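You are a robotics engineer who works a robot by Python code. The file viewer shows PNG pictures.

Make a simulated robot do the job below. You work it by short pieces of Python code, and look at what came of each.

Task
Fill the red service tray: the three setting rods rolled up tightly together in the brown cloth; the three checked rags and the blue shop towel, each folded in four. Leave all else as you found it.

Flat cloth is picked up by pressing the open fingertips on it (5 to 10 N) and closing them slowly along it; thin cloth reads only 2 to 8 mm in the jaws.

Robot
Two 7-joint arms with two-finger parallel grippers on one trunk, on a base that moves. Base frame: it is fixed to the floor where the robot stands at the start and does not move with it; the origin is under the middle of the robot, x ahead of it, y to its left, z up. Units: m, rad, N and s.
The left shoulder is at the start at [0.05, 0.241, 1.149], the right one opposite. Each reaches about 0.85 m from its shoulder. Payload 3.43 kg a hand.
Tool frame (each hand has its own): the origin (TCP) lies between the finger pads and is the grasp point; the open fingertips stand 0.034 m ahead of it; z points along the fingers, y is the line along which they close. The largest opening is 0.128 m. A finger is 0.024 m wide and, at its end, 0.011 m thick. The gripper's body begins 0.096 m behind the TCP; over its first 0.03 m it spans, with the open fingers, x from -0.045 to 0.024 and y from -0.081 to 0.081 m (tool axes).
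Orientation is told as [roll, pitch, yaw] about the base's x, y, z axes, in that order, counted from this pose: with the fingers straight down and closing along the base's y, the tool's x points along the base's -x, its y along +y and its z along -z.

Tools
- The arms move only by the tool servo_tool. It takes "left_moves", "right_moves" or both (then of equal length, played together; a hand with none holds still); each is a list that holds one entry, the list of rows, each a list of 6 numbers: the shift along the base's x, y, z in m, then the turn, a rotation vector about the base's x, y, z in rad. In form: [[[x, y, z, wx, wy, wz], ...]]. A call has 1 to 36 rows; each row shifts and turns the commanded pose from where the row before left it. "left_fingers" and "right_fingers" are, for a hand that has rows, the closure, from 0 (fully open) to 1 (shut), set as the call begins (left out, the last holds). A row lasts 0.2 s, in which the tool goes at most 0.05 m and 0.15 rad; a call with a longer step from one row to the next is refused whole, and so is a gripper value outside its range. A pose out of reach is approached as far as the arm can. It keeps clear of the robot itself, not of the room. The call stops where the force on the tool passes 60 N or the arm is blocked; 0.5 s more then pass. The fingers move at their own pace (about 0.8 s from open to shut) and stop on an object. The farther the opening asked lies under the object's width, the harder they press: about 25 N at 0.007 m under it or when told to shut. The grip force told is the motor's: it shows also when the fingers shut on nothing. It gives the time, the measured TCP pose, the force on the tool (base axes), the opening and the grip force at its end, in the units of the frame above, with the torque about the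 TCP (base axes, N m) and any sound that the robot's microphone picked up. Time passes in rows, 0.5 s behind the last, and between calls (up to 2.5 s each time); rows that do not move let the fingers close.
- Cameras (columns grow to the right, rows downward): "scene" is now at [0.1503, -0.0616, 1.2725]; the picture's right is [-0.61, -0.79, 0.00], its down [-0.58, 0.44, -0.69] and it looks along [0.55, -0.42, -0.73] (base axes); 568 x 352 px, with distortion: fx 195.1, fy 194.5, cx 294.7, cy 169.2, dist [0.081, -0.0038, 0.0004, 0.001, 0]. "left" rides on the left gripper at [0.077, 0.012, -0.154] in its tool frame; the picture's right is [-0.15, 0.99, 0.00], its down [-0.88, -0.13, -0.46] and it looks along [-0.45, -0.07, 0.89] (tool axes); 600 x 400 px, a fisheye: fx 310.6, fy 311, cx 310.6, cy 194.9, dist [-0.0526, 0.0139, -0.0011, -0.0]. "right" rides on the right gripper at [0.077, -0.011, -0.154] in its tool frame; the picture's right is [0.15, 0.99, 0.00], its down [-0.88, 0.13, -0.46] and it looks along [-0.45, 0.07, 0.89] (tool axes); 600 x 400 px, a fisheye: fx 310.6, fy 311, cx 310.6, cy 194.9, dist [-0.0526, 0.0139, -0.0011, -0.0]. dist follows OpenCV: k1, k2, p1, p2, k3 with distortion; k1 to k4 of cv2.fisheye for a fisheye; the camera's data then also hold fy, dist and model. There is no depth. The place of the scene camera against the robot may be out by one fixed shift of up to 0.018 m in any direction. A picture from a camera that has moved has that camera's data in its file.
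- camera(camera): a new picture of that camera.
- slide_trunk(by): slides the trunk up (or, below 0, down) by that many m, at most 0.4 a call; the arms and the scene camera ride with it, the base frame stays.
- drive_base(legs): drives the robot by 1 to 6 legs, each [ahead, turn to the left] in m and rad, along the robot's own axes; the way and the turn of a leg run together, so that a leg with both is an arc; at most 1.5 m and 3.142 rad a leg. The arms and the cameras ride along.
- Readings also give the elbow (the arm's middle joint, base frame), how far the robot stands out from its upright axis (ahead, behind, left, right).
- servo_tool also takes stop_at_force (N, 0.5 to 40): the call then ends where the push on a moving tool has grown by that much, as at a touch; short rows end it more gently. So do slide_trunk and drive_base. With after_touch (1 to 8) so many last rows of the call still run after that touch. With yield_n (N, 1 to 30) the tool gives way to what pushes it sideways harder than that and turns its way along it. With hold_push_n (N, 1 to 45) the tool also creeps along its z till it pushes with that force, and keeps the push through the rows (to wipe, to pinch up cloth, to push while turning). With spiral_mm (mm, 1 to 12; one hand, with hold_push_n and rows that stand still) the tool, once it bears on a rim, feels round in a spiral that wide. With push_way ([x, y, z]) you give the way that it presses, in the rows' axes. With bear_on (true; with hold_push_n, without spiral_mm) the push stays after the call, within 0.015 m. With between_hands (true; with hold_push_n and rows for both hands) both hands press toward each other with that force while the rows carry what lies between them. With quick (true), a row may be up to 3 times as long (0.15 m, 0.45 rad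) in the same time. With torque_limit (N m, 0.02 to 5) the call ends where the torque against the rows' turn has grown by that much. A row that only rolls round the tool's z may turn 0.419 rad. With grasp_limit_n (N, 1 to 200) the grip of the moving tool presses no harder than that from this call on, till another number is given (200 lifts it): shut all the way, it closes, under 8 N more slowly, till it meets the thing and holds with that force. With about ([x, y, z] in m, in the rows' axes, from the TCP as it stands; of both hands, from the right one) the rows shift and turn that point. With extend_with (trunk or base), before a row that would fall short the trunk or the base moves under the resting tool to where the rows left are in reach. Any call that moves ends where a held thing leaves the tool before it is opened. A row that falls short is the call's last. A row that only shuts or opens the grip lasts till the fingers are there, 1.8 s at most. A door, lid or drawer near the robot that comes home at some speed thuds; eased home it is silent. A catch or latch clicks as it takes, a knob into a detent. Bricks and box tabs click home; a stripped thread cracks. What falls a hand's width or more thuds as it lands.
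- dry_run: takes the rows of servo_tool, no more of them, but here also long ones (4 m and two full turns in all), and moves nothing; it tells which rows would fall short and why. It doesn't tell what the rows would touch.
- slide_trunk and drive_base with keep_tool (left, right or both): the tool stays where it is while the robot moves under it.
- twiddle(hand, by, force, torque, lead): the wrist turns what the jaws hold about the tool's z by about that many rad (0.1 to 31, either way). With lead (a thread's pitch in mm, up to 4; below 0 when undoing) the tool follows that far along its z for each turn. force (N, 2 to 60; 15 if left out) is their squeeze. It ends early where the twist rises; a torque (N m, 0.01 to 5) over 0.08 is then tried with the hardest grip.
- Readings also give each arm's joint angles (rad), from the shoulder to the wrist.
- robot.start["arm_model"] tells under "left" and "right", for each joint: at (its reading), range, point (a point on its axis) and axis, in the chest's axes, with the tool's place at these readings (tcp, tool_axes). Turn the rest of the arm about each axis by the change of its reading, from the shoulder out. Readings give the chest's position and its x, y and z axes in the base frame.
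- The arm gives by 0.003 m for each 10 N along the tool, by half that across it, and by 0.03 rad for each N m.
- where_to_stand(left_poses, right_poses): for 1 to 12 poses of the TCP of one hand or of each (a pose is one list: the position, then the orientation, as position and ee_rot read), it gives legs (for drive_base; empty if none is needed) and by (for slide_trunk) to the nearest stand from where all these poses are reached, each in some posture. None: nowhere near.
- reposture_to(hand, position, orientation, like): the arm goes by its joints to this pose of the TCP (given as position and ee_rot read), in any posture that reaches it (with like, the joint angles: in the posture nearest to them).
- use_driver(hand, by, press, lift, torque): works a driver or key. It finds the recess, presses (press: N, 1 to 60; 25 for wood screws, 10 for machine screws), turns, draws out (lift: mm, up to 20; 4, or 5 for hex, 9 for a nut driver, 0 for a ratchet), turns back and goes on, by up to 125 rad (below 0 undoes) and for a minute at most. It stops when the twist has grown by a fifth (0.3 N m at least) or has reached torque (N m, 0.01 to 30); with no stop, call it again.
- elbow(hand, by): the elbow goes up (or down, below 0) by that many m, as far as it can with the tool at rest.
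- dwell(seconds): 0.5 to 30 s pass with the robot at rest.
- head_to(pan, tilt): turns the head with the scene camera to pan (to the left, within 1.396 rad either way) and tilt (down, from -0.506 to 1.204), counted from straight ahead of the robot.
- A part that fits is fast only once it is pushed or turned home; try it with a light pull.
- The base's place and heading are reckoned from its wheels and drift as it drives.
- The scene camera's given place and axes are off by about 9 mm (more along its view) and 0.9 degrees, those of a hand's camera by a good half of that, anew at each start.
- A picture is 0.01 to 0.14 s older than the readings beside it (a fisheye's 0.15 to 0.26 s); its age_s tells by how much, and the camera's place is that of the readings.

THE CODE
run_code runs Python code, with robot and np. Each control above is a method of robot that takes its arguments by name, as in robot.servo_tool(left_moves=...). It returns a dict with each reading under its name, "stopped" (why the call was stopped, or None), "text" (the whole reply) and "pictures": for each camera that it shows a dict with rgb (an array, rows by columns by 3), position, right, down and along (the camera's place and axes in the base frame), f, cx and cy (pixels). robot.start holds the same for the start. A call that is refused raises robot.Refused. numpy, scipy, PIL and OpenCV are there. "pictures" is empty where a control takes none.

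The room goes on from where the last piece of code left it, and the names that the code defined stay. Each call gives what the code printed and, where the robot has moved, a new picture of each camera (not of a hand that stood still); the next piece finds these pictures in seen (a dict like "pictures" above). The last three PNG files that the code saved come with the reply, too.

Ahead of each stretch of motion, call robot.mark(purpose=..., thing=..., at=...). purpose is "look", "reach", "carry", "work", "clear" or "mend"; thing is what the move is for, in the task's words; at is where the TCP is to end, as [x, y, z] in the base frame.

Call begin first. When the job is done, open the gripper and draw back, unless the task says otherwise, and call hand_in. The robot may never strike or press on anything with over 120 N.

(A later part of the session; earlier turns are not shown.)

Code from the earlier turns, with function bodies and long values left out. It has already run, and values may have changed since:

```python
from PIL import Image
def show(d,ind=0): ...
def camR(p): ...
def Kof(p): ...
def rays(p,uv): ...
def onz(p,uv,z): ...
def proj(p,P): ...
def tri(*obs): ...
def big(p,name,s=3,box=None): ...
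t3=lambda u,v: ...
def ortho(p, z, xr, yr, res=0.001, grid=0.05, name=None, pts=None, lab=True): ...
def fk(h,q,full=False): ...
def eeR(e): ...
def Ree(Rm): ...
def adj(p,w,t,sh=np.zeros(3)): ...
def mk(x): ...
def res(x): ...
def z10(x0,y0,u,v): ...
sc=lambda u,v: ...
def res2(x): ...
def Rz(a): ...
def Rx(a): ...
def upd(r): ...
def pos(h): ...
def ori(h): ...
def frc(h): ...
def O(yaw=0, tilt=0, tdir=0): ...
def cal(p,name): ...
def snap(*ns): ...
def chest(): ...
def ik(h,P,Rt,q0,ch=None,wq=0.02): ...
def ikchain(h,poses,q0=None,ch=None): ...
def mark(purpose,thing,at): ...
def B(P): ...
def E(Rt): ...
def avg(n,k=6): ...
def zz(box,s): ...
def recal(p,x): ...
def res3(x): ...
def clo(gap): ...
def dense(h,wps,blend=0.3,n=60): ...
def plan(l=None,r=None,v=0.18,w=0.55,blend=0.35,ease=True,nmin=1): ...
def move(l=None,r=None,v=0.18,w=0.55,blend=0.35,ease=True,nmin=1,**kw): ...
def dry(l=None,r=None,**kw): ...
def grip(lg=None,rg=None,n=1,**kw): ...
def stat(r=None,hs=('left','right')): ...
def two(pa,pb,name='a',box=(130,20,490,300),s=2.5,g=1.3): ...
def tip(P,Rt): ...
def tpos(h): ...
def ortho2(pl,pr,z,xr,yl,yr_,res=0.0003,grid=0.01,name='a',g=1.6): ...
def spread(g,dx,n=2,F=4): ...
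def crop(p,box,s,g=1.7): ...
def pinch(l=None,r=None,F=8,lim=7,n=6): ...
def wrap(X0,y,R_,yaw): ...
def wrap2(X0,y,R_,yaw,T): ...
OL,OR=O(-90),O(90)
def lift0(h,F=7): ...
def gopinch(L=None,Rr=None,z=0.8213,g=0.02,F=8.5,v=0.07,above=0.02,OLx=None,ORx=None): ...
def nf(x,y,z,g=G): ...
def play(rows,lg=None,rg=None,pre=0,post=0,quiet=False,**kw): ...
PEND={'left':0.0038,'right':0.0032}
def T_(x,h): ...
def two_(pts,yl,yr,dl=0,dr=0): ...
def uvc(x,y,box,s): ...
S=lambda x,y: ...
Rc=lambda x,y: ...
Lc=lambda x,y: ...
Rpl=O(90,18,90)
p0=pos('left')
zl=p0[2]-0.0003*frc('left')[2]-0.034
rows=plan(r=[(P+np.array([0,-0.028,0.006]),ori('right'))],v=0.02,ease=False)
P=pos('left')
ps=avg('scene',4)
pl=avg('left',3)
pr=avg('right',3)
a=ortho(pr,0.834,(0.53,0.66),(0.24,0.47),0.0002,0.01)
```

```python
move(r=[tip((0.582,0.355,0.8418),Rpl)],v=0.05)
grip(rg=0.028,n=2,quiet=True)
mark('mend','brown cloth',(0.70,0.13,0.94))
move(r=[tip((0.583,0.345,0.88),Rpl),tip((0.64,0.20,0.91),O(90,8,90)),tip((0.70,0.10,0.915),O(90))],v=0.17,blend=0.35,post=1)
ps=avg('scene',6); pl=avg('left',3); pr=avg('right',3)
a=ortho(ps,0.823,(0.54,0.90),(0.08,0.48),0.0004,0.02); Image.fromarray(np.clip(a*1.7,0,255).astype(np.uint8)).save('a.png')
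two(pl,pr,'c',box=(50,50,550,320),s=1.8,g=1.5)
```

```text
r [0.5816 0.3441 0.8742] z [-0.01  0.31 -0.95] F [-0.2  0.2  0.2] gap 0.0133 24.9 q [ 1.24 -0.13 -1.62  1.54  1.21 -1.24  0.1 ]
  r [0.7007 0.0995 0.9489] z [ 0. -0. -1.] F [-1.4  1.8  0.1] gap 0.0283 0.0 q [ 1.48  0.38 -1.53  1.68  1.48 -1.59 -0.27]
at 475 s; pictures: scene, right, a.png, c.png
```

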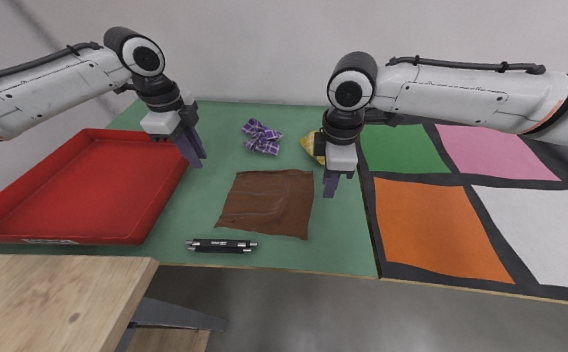

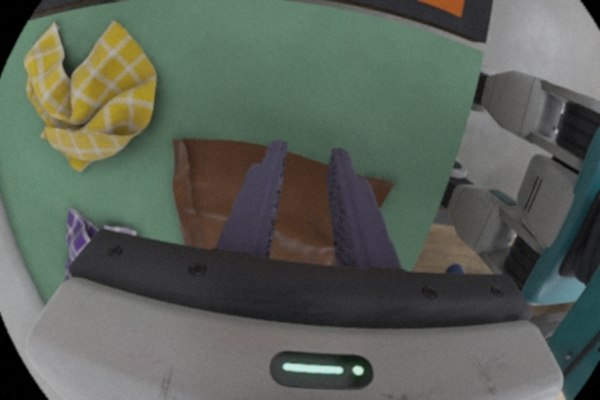

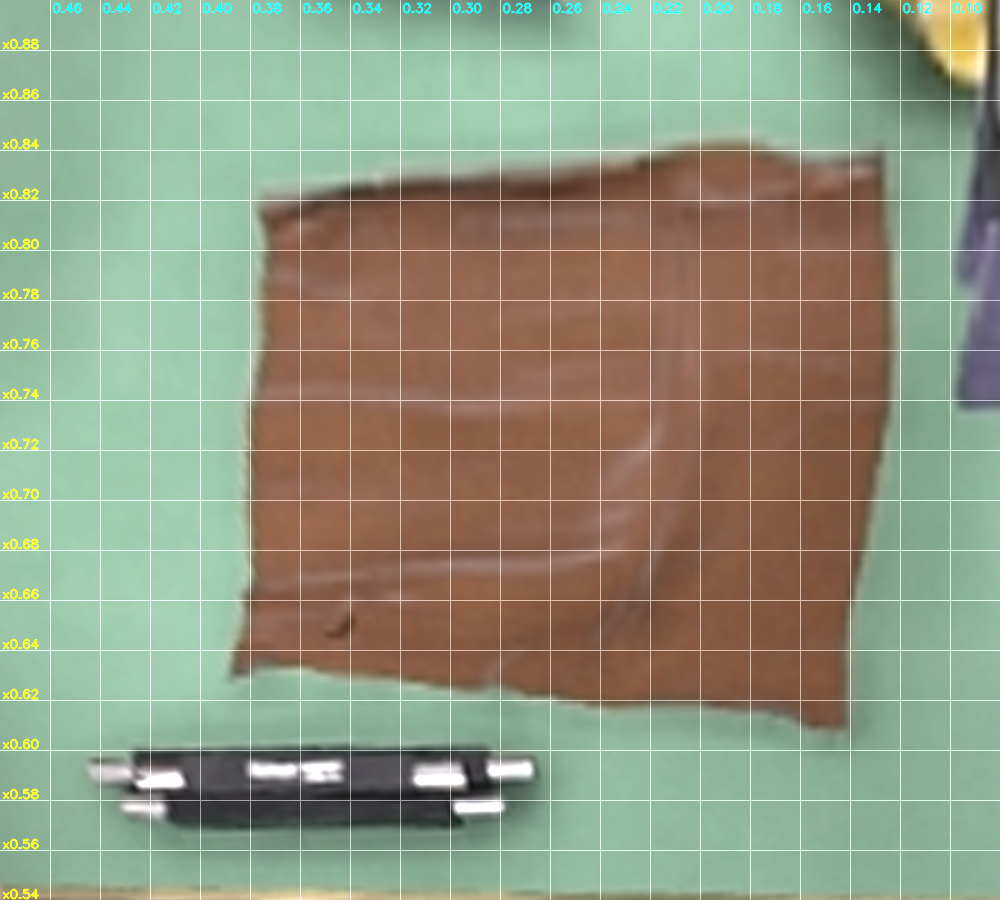

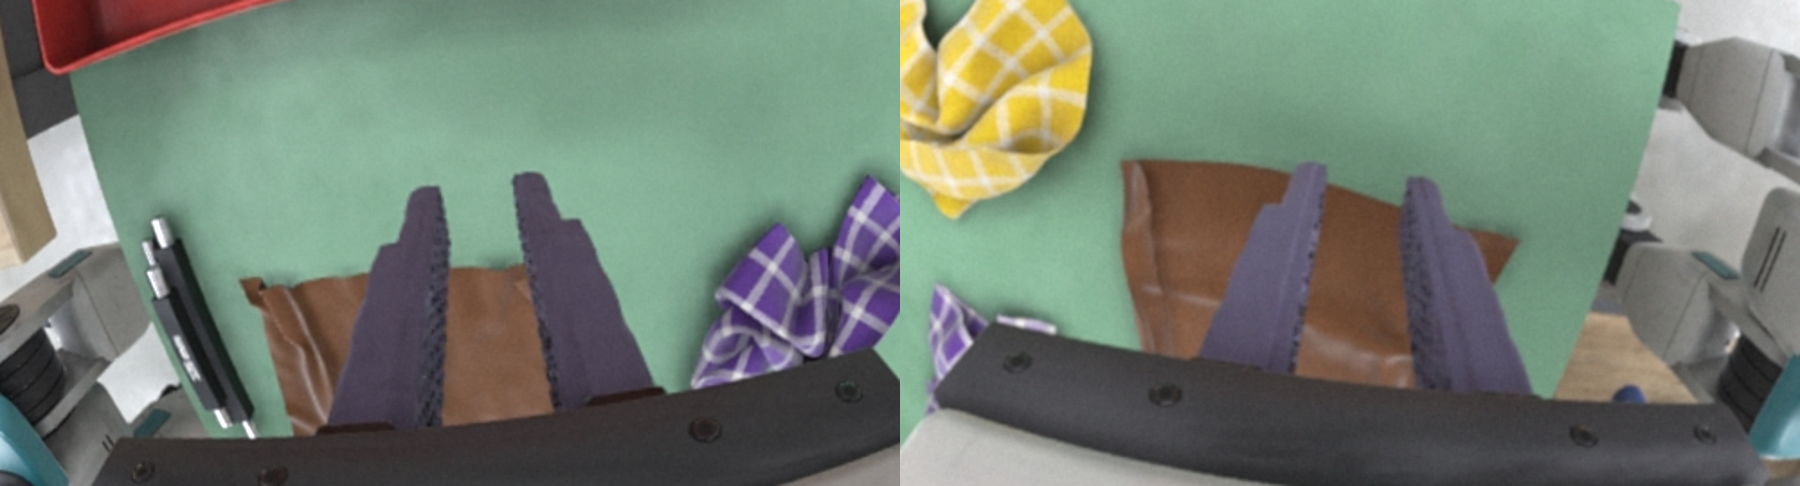

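```python
l=[tip((0.812,0.37,0.87),OL),tip((0.812,0.352,0.8228),OL)]
r=[tip((0.64,0.30,0.875),OR),tip((0.631,0.335,0.8228),OR)]
dry(l,r)
a=ortho(pl,0.823,(0.60,0.86),(0.26,0.42),0.00025,0.01); Image.fromarray(np.clip(a*1.7,0,255).astype(np.uint8)).save('a.png')
```

```text
DRY right hand would fall short: row 6 (row 6: the arm would meet the robot's body; short by 0.03 m and 0.0 rad; no clear posture reaches the last pose from here; it does with the tool turned by [0.209, -0.157, 0.0] rad about the base axes; with extend_with the robot looks for a place from which the rows are in reach)
at 475 s; pictures: scene, a.png
```

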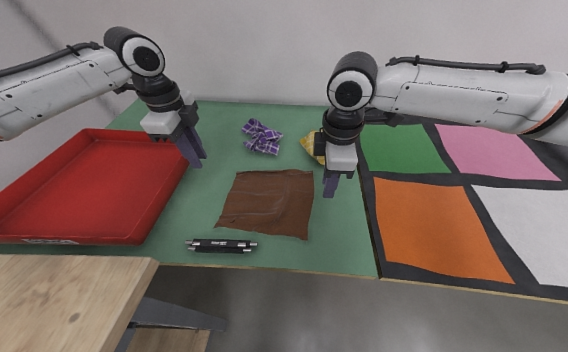

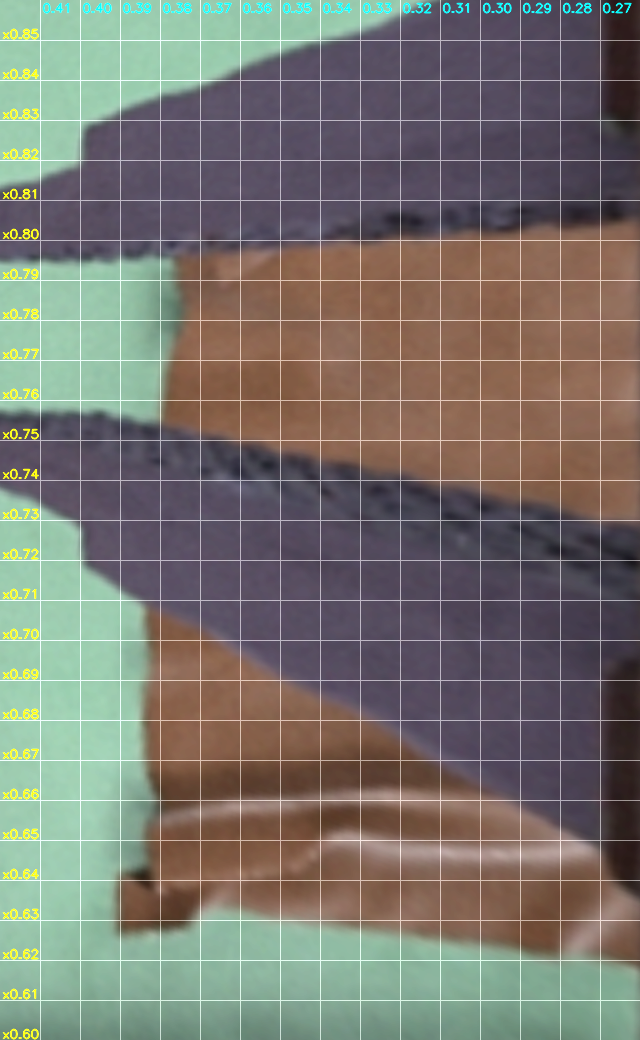

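```python
for yy,Rr_ in ((0.33,O(90,14,90)),(0.32,O(90,8,90)),(0.30,OR)):
    l=[tip((0.812,0.37,0.87),OL),tip((0.812,0.352,0.8228),OL),tip((0.812,0.352,0.8228),OL)]
    r=[tip((0.64,0.28,0.875),Rr_),tip((0.631,yy,0.825),Rr_),tip((0.631,yy,0.825),Rr_)]
    dry(l,r)
dry([tip((0.812,0.352,0.8228),OL),tip((0.885,0.352,0.8228),OL)])
```

```text
DRY every row is in reach
DRY every row is in reach
DRY every row is in reach
DRY every row is in reach
at 475 s; pictures: scene
```

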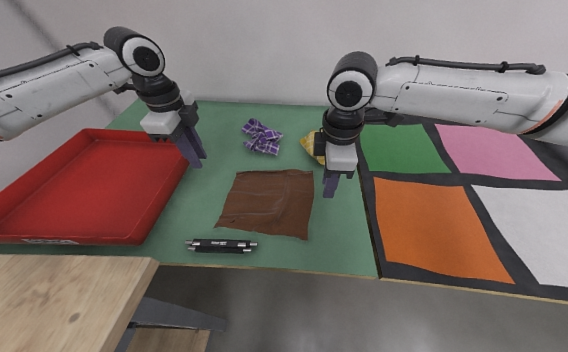

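```python
mark('mend','brown cloth',(0.629,0.303,0.855))
move(l=[tip((0.812,0.375,0.875),OL),tip((0.813,0.348,0.855),OL),tip((0.813,0.347,0.845),OL)],
     r=[tip((0.645,0.26,0.885),OR),tip((0.629,0.302,0.865),OR),tip((0.629,0.302,0.845),OR)],v=0.16,blend=0.35,lg=0,rg=0,grasp_limit_n=200)
pl=avg('left',3)
a=ortho(pl,0.825,(0.76,0.86),(0.30,0.40),0.00015,0.01); Image.fromarray(np.clip(a*1.7,0,255).astype(np.uint8)).save('a.png')
```

```text
l [0.8139 0.3471 0.8793] z [-0.  0. -1.] F [ 1.3 -1.2  3.3] gap 0.0 19.5 q [ 1.21  0.5  -1.26  1.26  1.23 -1.6  -0.87]
  r [0.6281 0.3028 0.8784] z [ 0. -0. -1.] F [-0.4  1.2  0.4] gap 0.0 18.4 q [ 1.34 -0.24 -1.64  1.28  1.36 -1.5  -0.04]
at 477 s; pictures: scene, right, left, a.png
```

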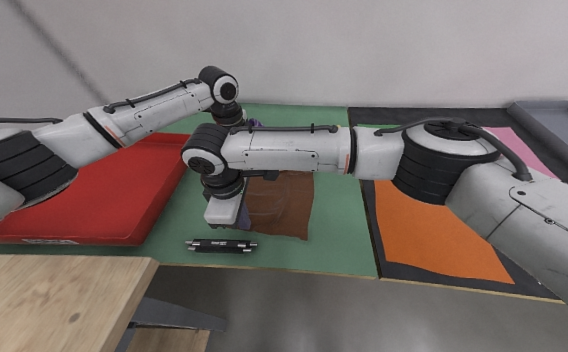

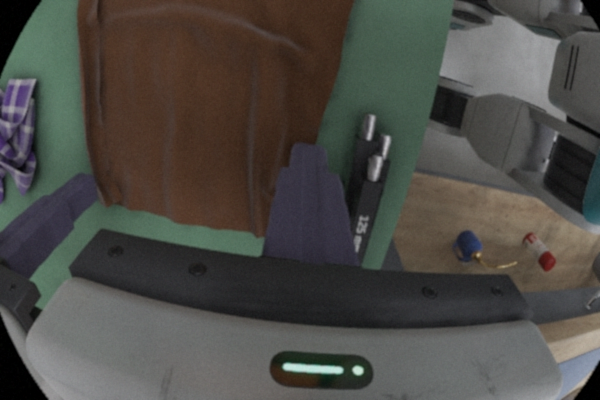

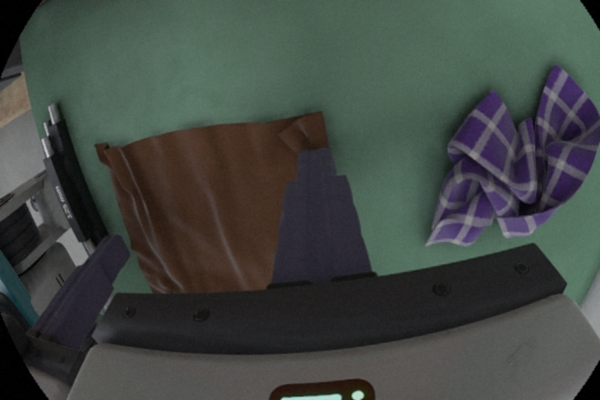

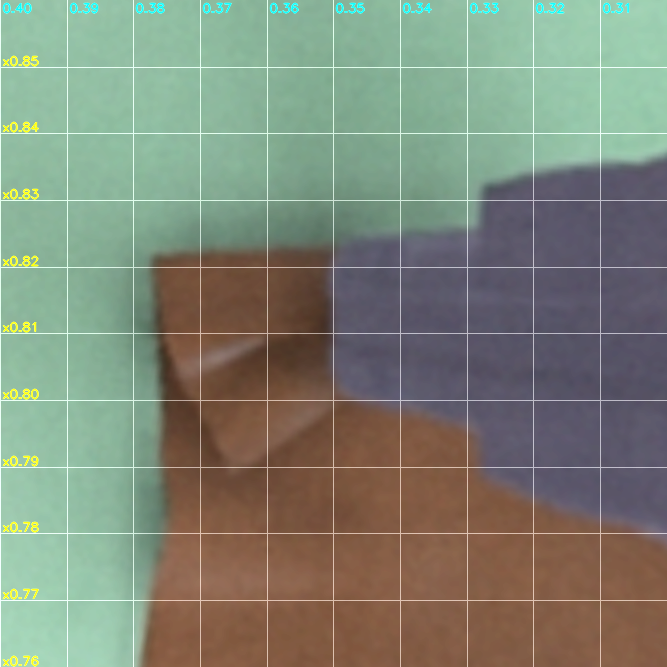

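```python
mark('mend','brown cloth',(0.88,0.35,0.856))
move(l=[tip((0.816,0.345,0.8255),OL)],r=[tip((0.629,0.302,0.8225),OR)],v=0.06,quiet=True)
play({'left':np.zeros((4,6)),'right':np.zeros((4,6))},hold_push_n=7); PEND['left']=0;PEND['right']=0
pL=pos('left'); pR=pos('right')
rows=plan(l=[(pL+np.array([0.065,0.004,-0.001]),ori('left'))],v=0.04,ease=False)
n=len(rows['left']); rr=np.zeros((n,6)); rr[0,2]=-0.002; rows['right']=rr
play(rows,post=1)
for h in('left','right'): PEND[h]=0.0003*max(0,frc(h)[2])
pl=snap('left'); pr=snap('right')
two(pl,pr,'c',box=(50,0,550,300),s=1.8,g=1.5)
```

```text
l [0.8155 0.3443 0.8573] z [ 0.01  0.   -1.  ] F [ 1.7 -0.8  2.1] gap 0.0 18.8 q [ 1.18  0.49 -1.27  1.23  1.2  -1.55 -0.87]
  r [0.6295 0.3023 0.855 ] z [ 0. -0. -1.] F [-1.5 -1.2  7.8] gap 0.0 18.0 q [ 1.3  -0.25 -1.67  1.24  1.33 -1.46 -0.06]
  l [0.8802 0.3493 0.8564] z [ 0.01  0.   -1.  ] F [ 0.9 -1.4 -0.9] gap 0.0 19.8 q [ 1.26  0.26 -1.26  0.73  1.2  -1.49 -1.14]
  r [0.6295 0.3024 0.855 ] z [ 0. -0. -1.] F [-1.6 -2.1 11.9] gap 0.0 18.0 q [ 1.3  -0.25 -1.67  1.24  1.33 -1.46 -0.06]
at 482 s; pictures: scene, right, left, c.png
```

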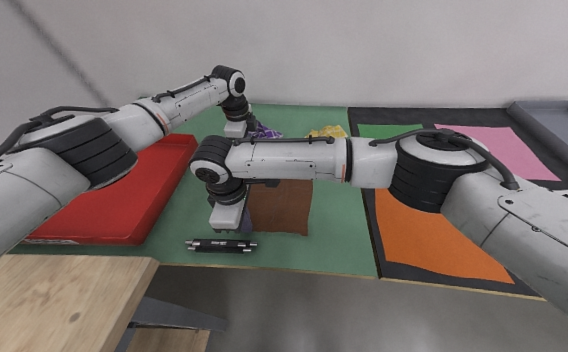

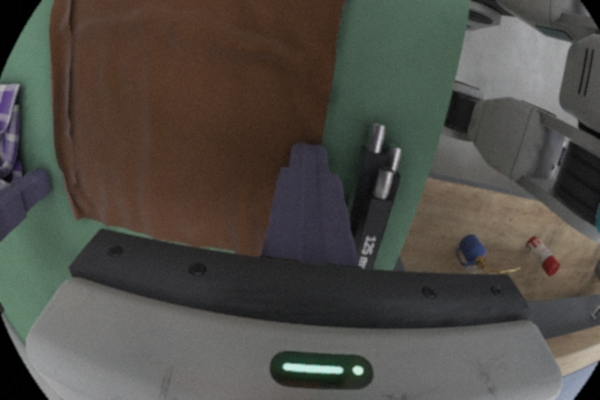

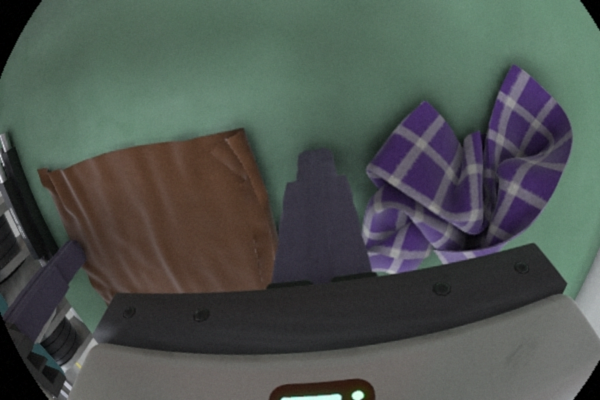

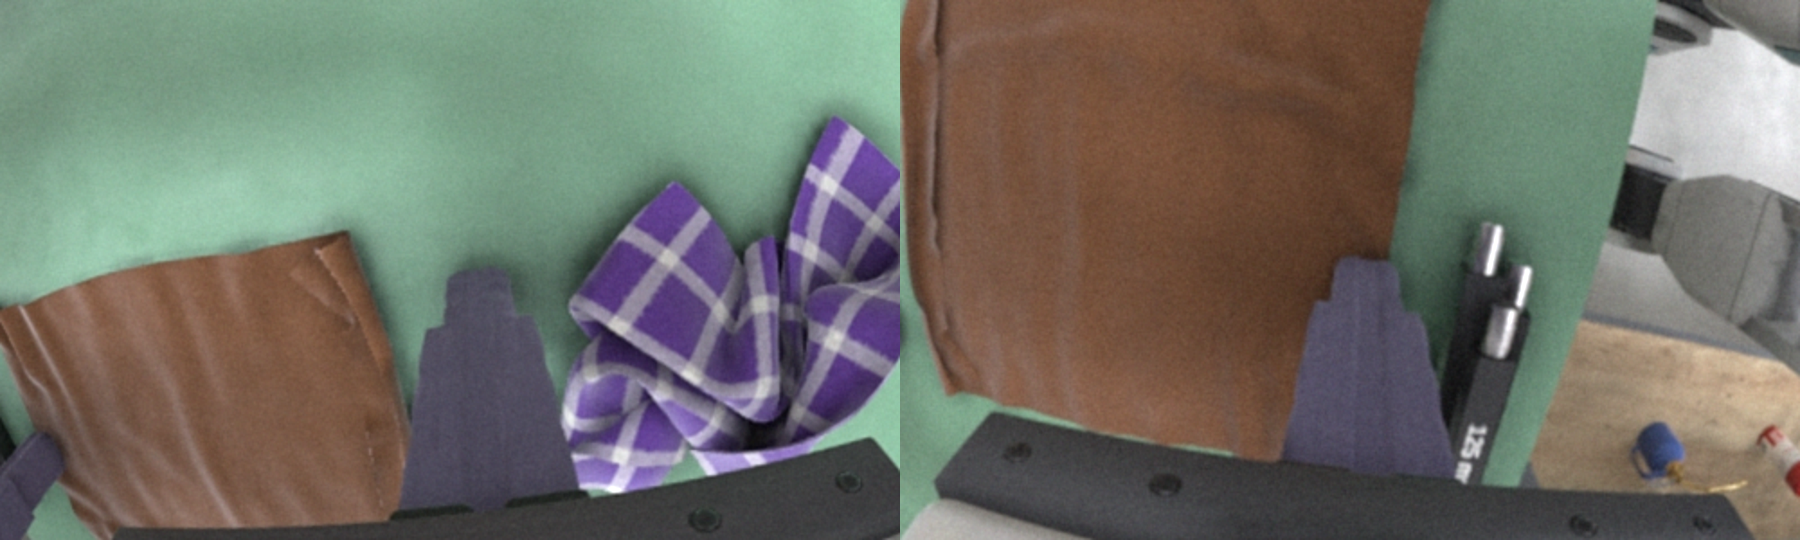

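```python
mark('reach','setting rods',(0.582,0.356,0.90))
move(l=[tip((0.87,0.355,0.87),OL),tip((0.80,0.38,0.90),OL),tip((0.62,0.37,0.90),OL),tip((0.584,0.358,0.875),OL)],
     r=[tip((0.63,0.285,0.865),OR),tip((0.64,0.17,0.89),OR),tip((0.65,0.11,0.90),OR),tip((0.65,0.11,0.90),OR)],v=0.18,blend=0.35,lg=0.042,rg=0.02,post=1)
ps=avg('scene',6); pl=avg('left',3); pr=avg('right',3)
a=ortho(ps,0.823,(0.54,0.90),(0.08,0.48),0.0004,0.02); Image.fromarray(np.clip(a*1.7,0,255).astype(np.uint8)).save('a.png')
two(pl,pr,'c',box=(50,0,600,320),s=1.7,g=1.5)
```

```text
l [0.5848 0.3571 0.9086] z [ 0. -0. -1.] F [2.5 0.1 0.4] gap 0.0419 0.2 q [ 1.03  0.96 -1.23  2.3   1.27 -1.68 -0.29]
  r [0.6496 0.1096 0.9324] z [-0.  0. -1.] F [-0.3  1.  -0.4] gap 0.02 0.1 q [ 1.43  0.39 -1.55  1.86  1.44 -1.57 -0.12]
at 485 s; pictures: scene, right, left, a.png, c.png
```

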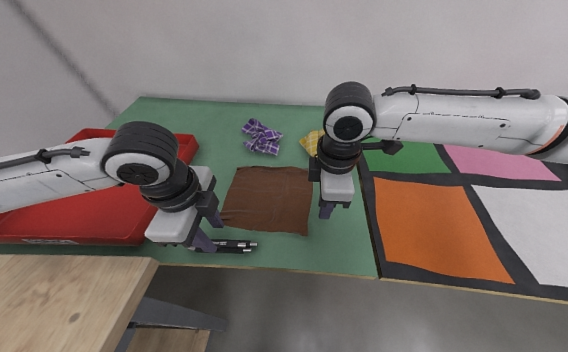

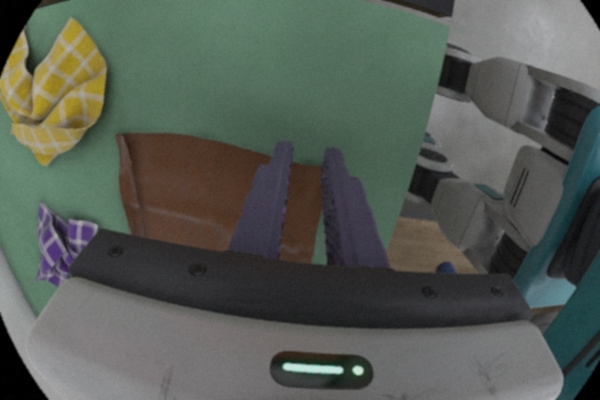

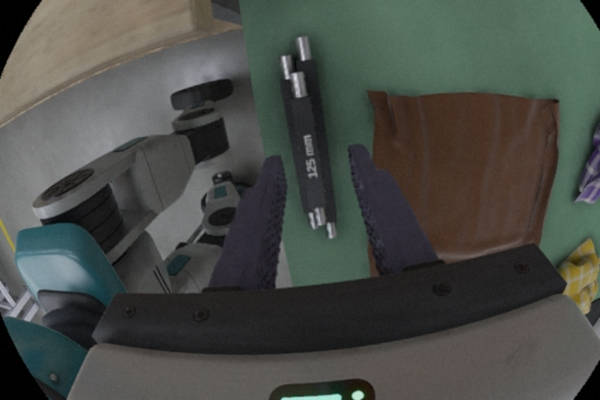

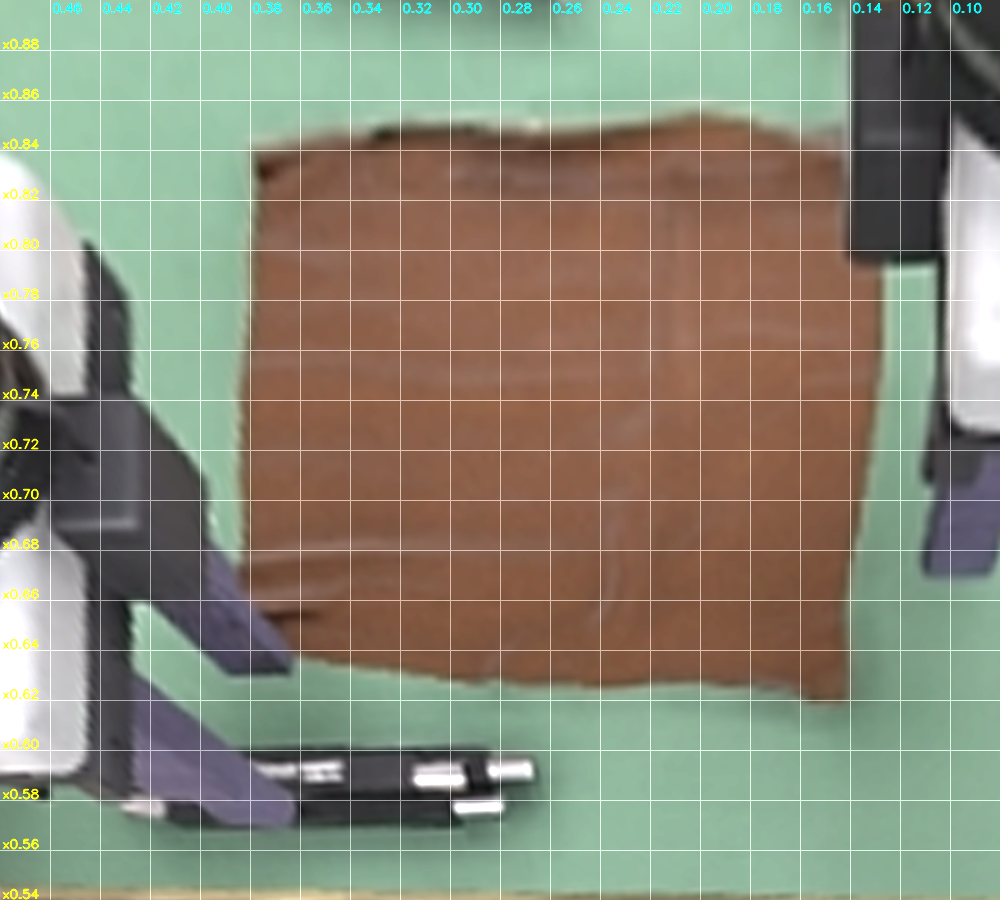

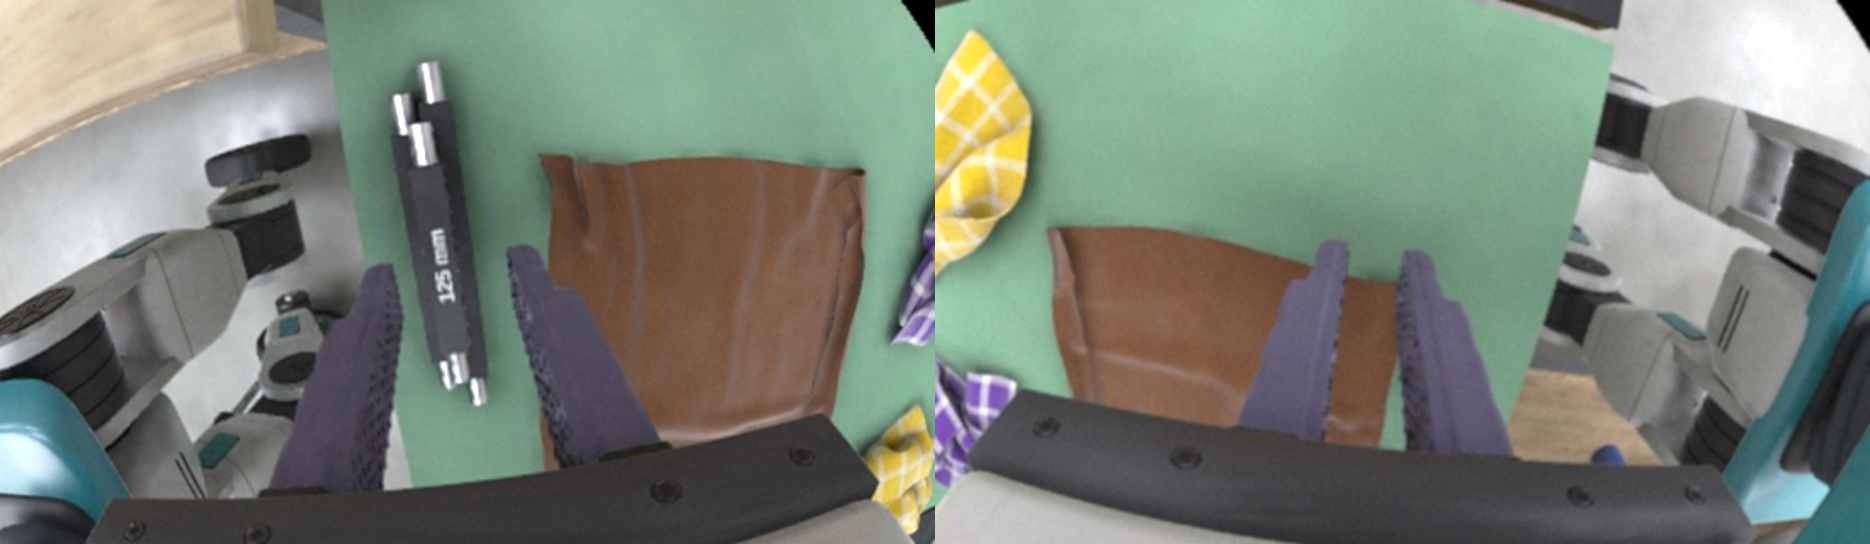

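```python
mark('reach','setting rods',(0.582,0.356,0.859))
move(l=[tip((0.582,0.356,0.86),OL),tip((0.582,0.356,0.8250),OL)],v=0.08,blend=0.3,quiet=True)
grip(lg=0,n=3,grasp_limit_n=14)
mark('carry','setting rods',(0.717,0.259,0.86))
move(l=[tip((0.585,0.354,0.848),OL),tip((0.715,0.261,0.848),OL),tip((0.717,0.259,0.8262),OL)],v=0.09,blend=0.3,post=1)
pl=snap('left'); Image.fromarray(crop(pl,(130,0,550,300),3,1.7)).save('a.png')
```

```text
l [0.582  0.3561 0.8601] z [-0. -0. -1.] F [ 0.6 -0.9  1.5] gap 0.0276 12.2 q [ 0.94  0.95 -1.3   2.25  1.13 -1.59 -0.31]
  l [0.7159 0.2593 0.8606] z [ 0. -0. -1.] F [ 0.8 -0.8  5.4] gap 0.0276 12.6 q [ 1.09  0.48 -1.3   1.65  1.15 -1.64 -0.47]
at 496 s; pictures: scene, left, a.png
```

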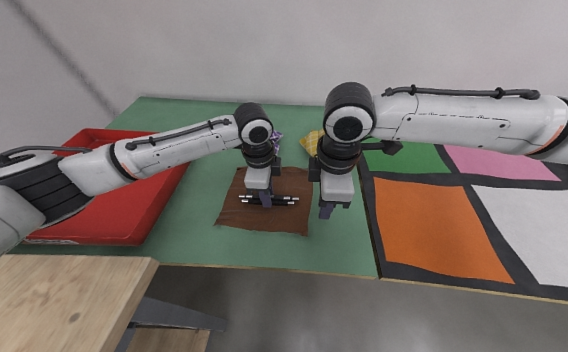

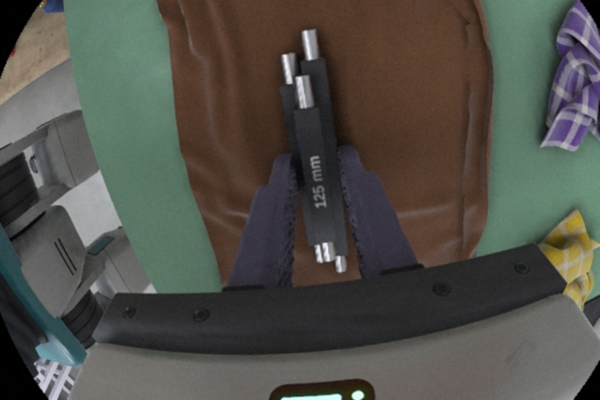

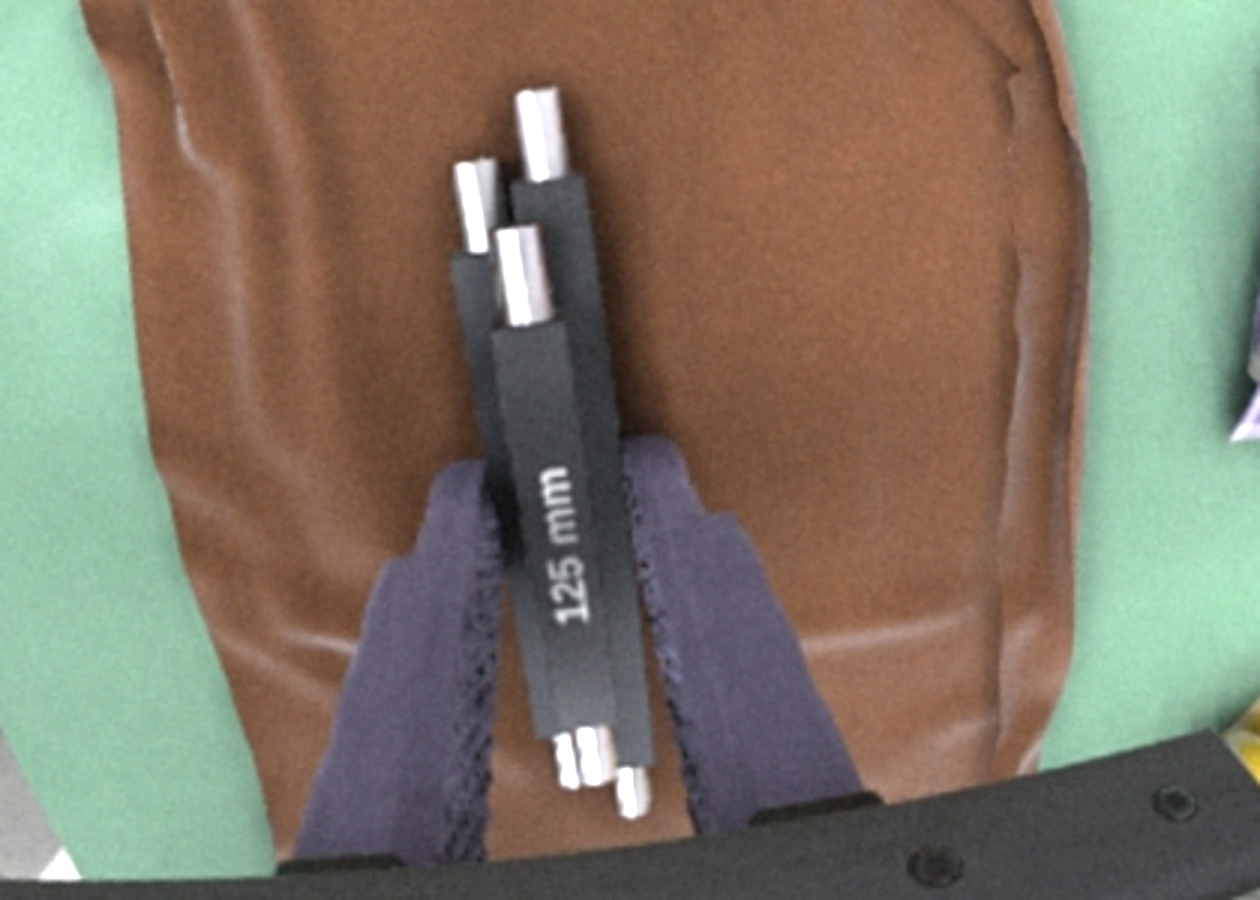

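```python
grip(lg=0.04,n=2,quiet=True)
mark('reach','brown cloth',(0.648,0.335,0.856))
move(l=[tip((0.716,0.26,0.872),OL),tip((0.665,0.32,0.875),OL),tip((0.648,0.335,0.85),OL)],
     r=[tip((0.648,0.115,0.895),OR),tip((0.643,0.16,0.875),OR),tip((0.641,0.183,0.85),OR)],v=0.14,blend=0.35,quiet=True)
pl=avg('left',3); pr=avg('right',3)
ortho2(pl,pr,0.823,(0.60,0.76),(0.27,0.41),(0.11,0.25),0.00025,0.01,'a')
```

```text
at 501 s; pictures: scene, right, left, a.png
```

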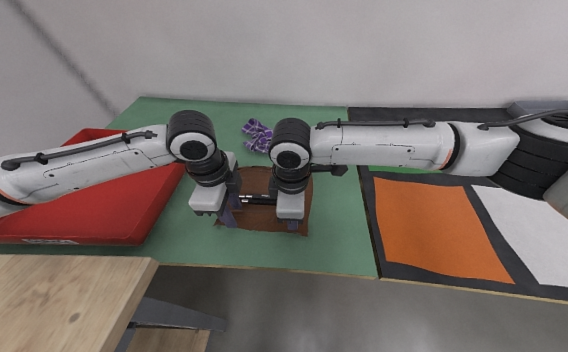

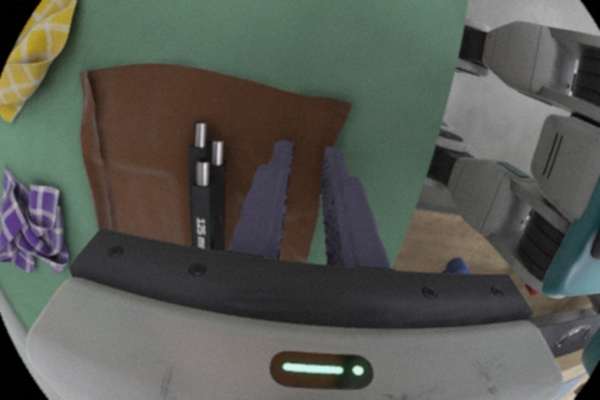

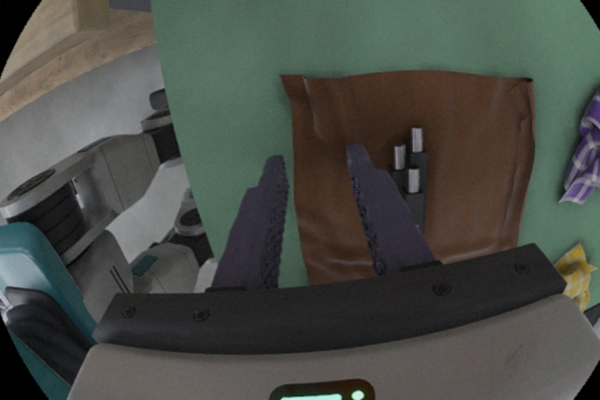

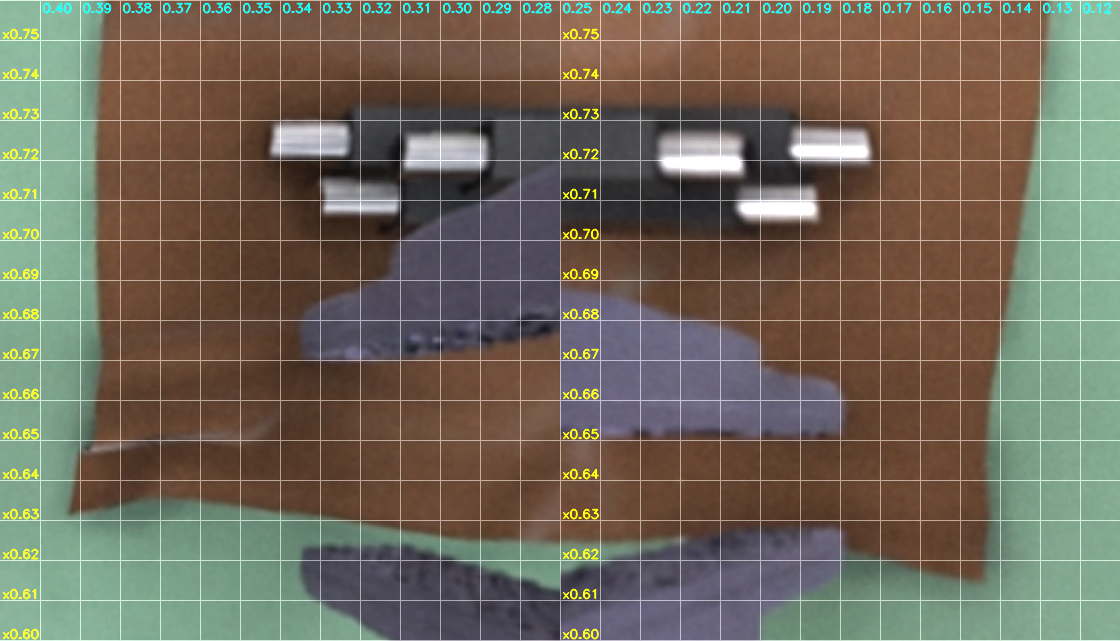

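```python
gopinch((0.646,0.325),(0.639,0.19),v=0.05)
pl=avg('left',2); pr=avg('right',2)
ortho2(pl,pr,0.828,(0.60,0.76),(0.27,0.41),(0.11,0.25),0.00025,0.01,'a')
```

```text
l [0.6465 0.325  0.8553] z [-0. -0. -1.] F [ 2.9 -3.3  8.4] gap 0.0021 7.9 q [ 1.    0.76 -1.29  1.99  1.15 -1.62 -0.4 ]
  r [0.6391 0.1907 0.855 ] z [-0.  0. -1.] F [-1.4  1.6  7.7] gap 0.0021 8.4 q [ 1.3   0.12 -1.64  1.62  1.29 -1.48 -0.06]
at 506 s; pictures: scene, right, left, a.png
```

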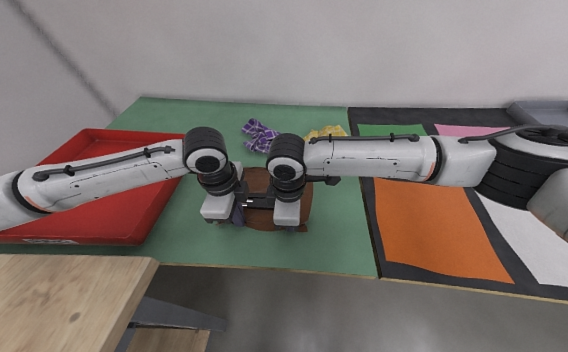

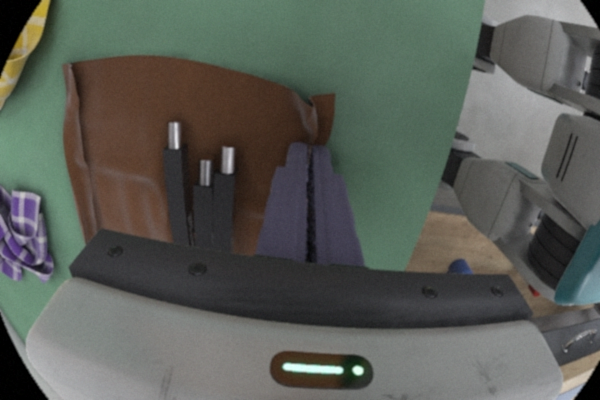

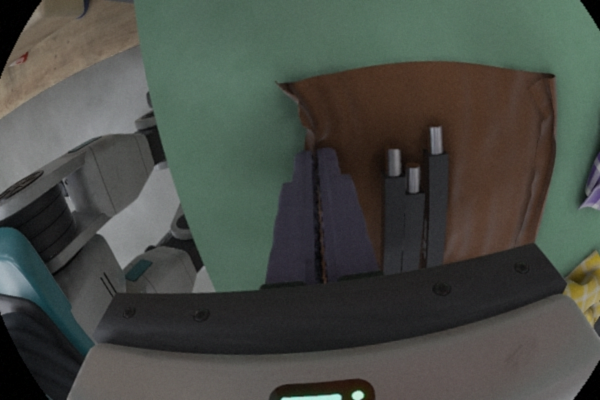

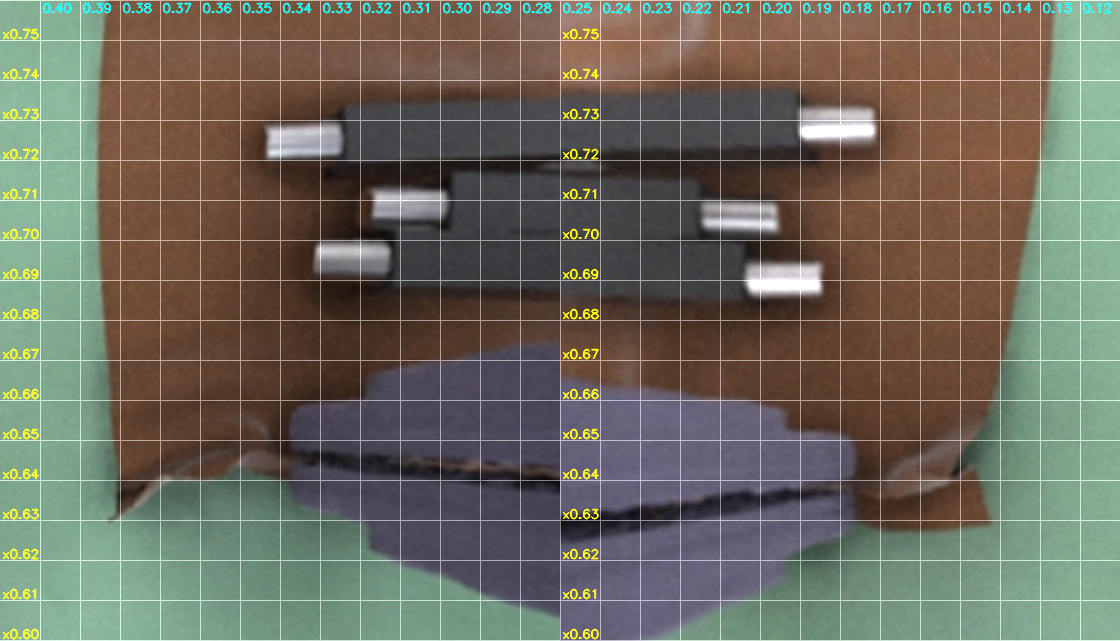

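```python
mark('mend','setting rods',(0.695,0.333,0.858))
move(l=[(pos('left')+np.array([0,0,0.003]),OL)],r=[(pos('right')+np.array([0,0,0.003]),OR)],v=0.05,ease=False,lg=0.018,rg=0.018,post=2,quiet=True,grasp_limit_n=12)
move(l=[tip((0.650,0.326,0.85),OL),tip((0.6955,0.334,0.852),OL),tip((0.6955,0.334,0.843),OL)],r=[tip((0.643,0.189,0.85),OR),tip((0.690,0.180,0.852),OR),tip((0.690,0.180,0.843),OR)],v=0.1,blend=0.3,post=1)
pl=avg('left',3); pr=avg('right',3)
ortho2(pl,pr,0.829,(0.61,0.75),(0.28,0.39),(0.13,0.24),0.0002,0.01,'a')
```

```text
l [0.6954 0.3341 0.8768] z [ 0. -0. -1.] F [ 2.1 -1.   3.5] gap 0.0182 0.1 q [ 1.07  0.72 -1.24  1.84  1.2  -1.65 -0.52]
  r [0.6906 0.18   0.8774] z [-0.  0. -1.] F [-0.6  1.8  0.1] gap 0.0179 0.1 q [ 1.34  0.13 -1.59  1.48  1.35 -1.5  -0.22]
at 509 s; pictures: scene, right, left, a.png
```

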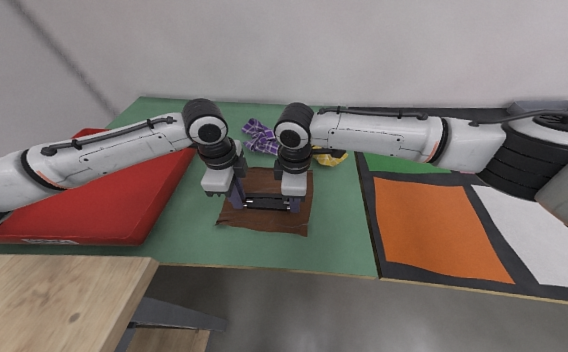

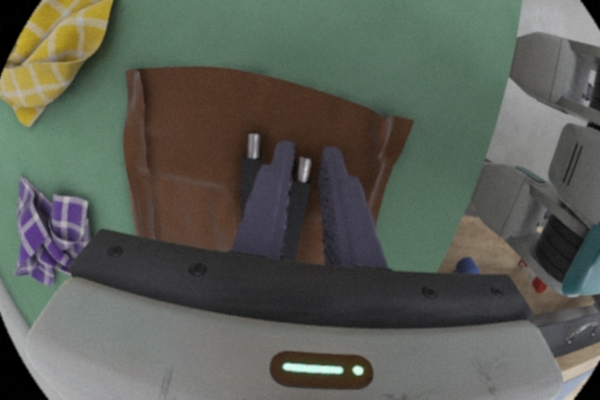

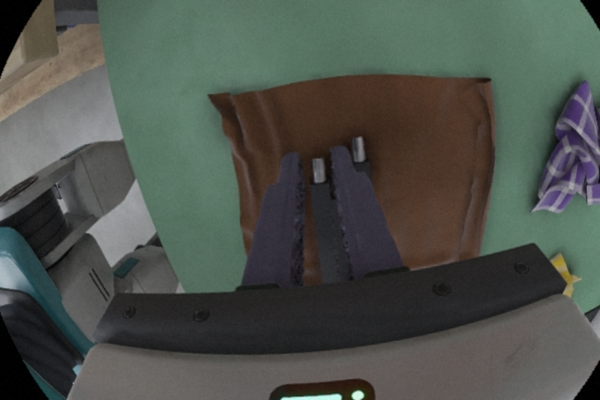

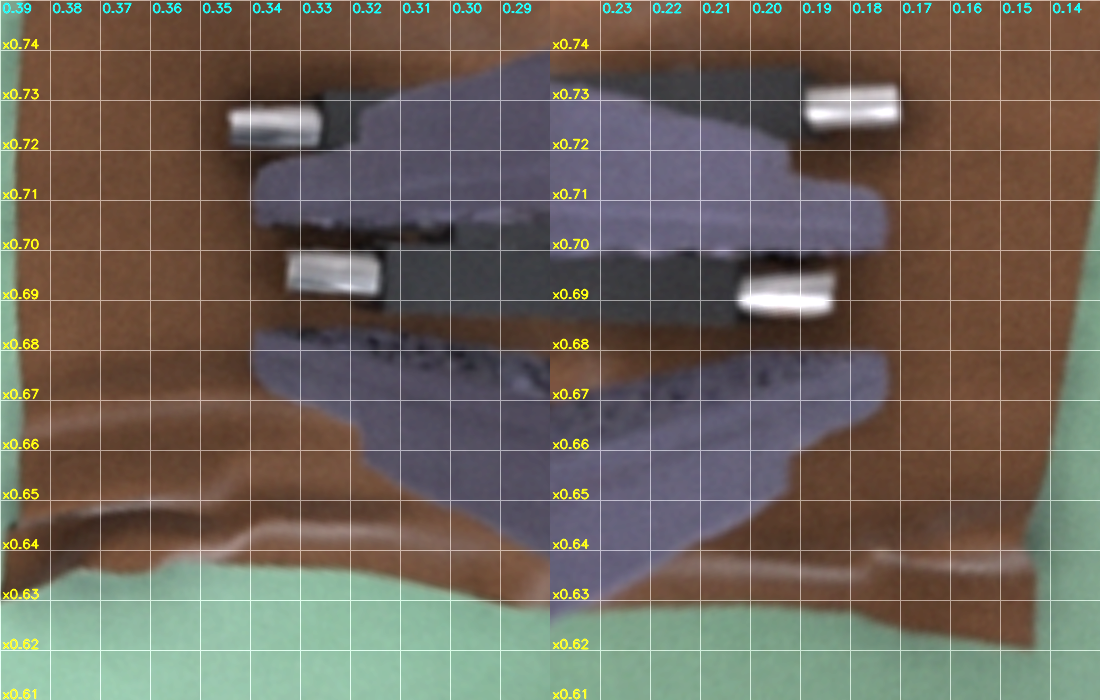

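```python
move(l=[tip((0.695,0.3325,0.8238),OL)],r=[tip((0.691,0.182,0.8238),OR)],v=0.05,quiet=True)
r=grip(lg=0,rg=0,n=3,grasp_limit_n=10)
pl=snap('left'); pr=snap('right')
two(pl,pr,'c',box=(200,60,420,280),s=4,g=1.6)
```

```text
l [0.6949 0.333  0.8577] z [ 0. -0. -1.] F [ 0.1 -2.1  1.3] gap 0.0094 12.1 q [ 1.04  0.71 -1.26  1.82  1.17 -1.61 -0.53]
  r [0.691  0.1825 0.8571] z [ 0. -0. -1.] F [1.1 0.5 1.1] gap 0.0094 12.6 q [ 1.31  0.11 -1.61  1.45  1.31 -1.48 -0.22]
at 511 s; pictures: scene, right, left, c.png
```

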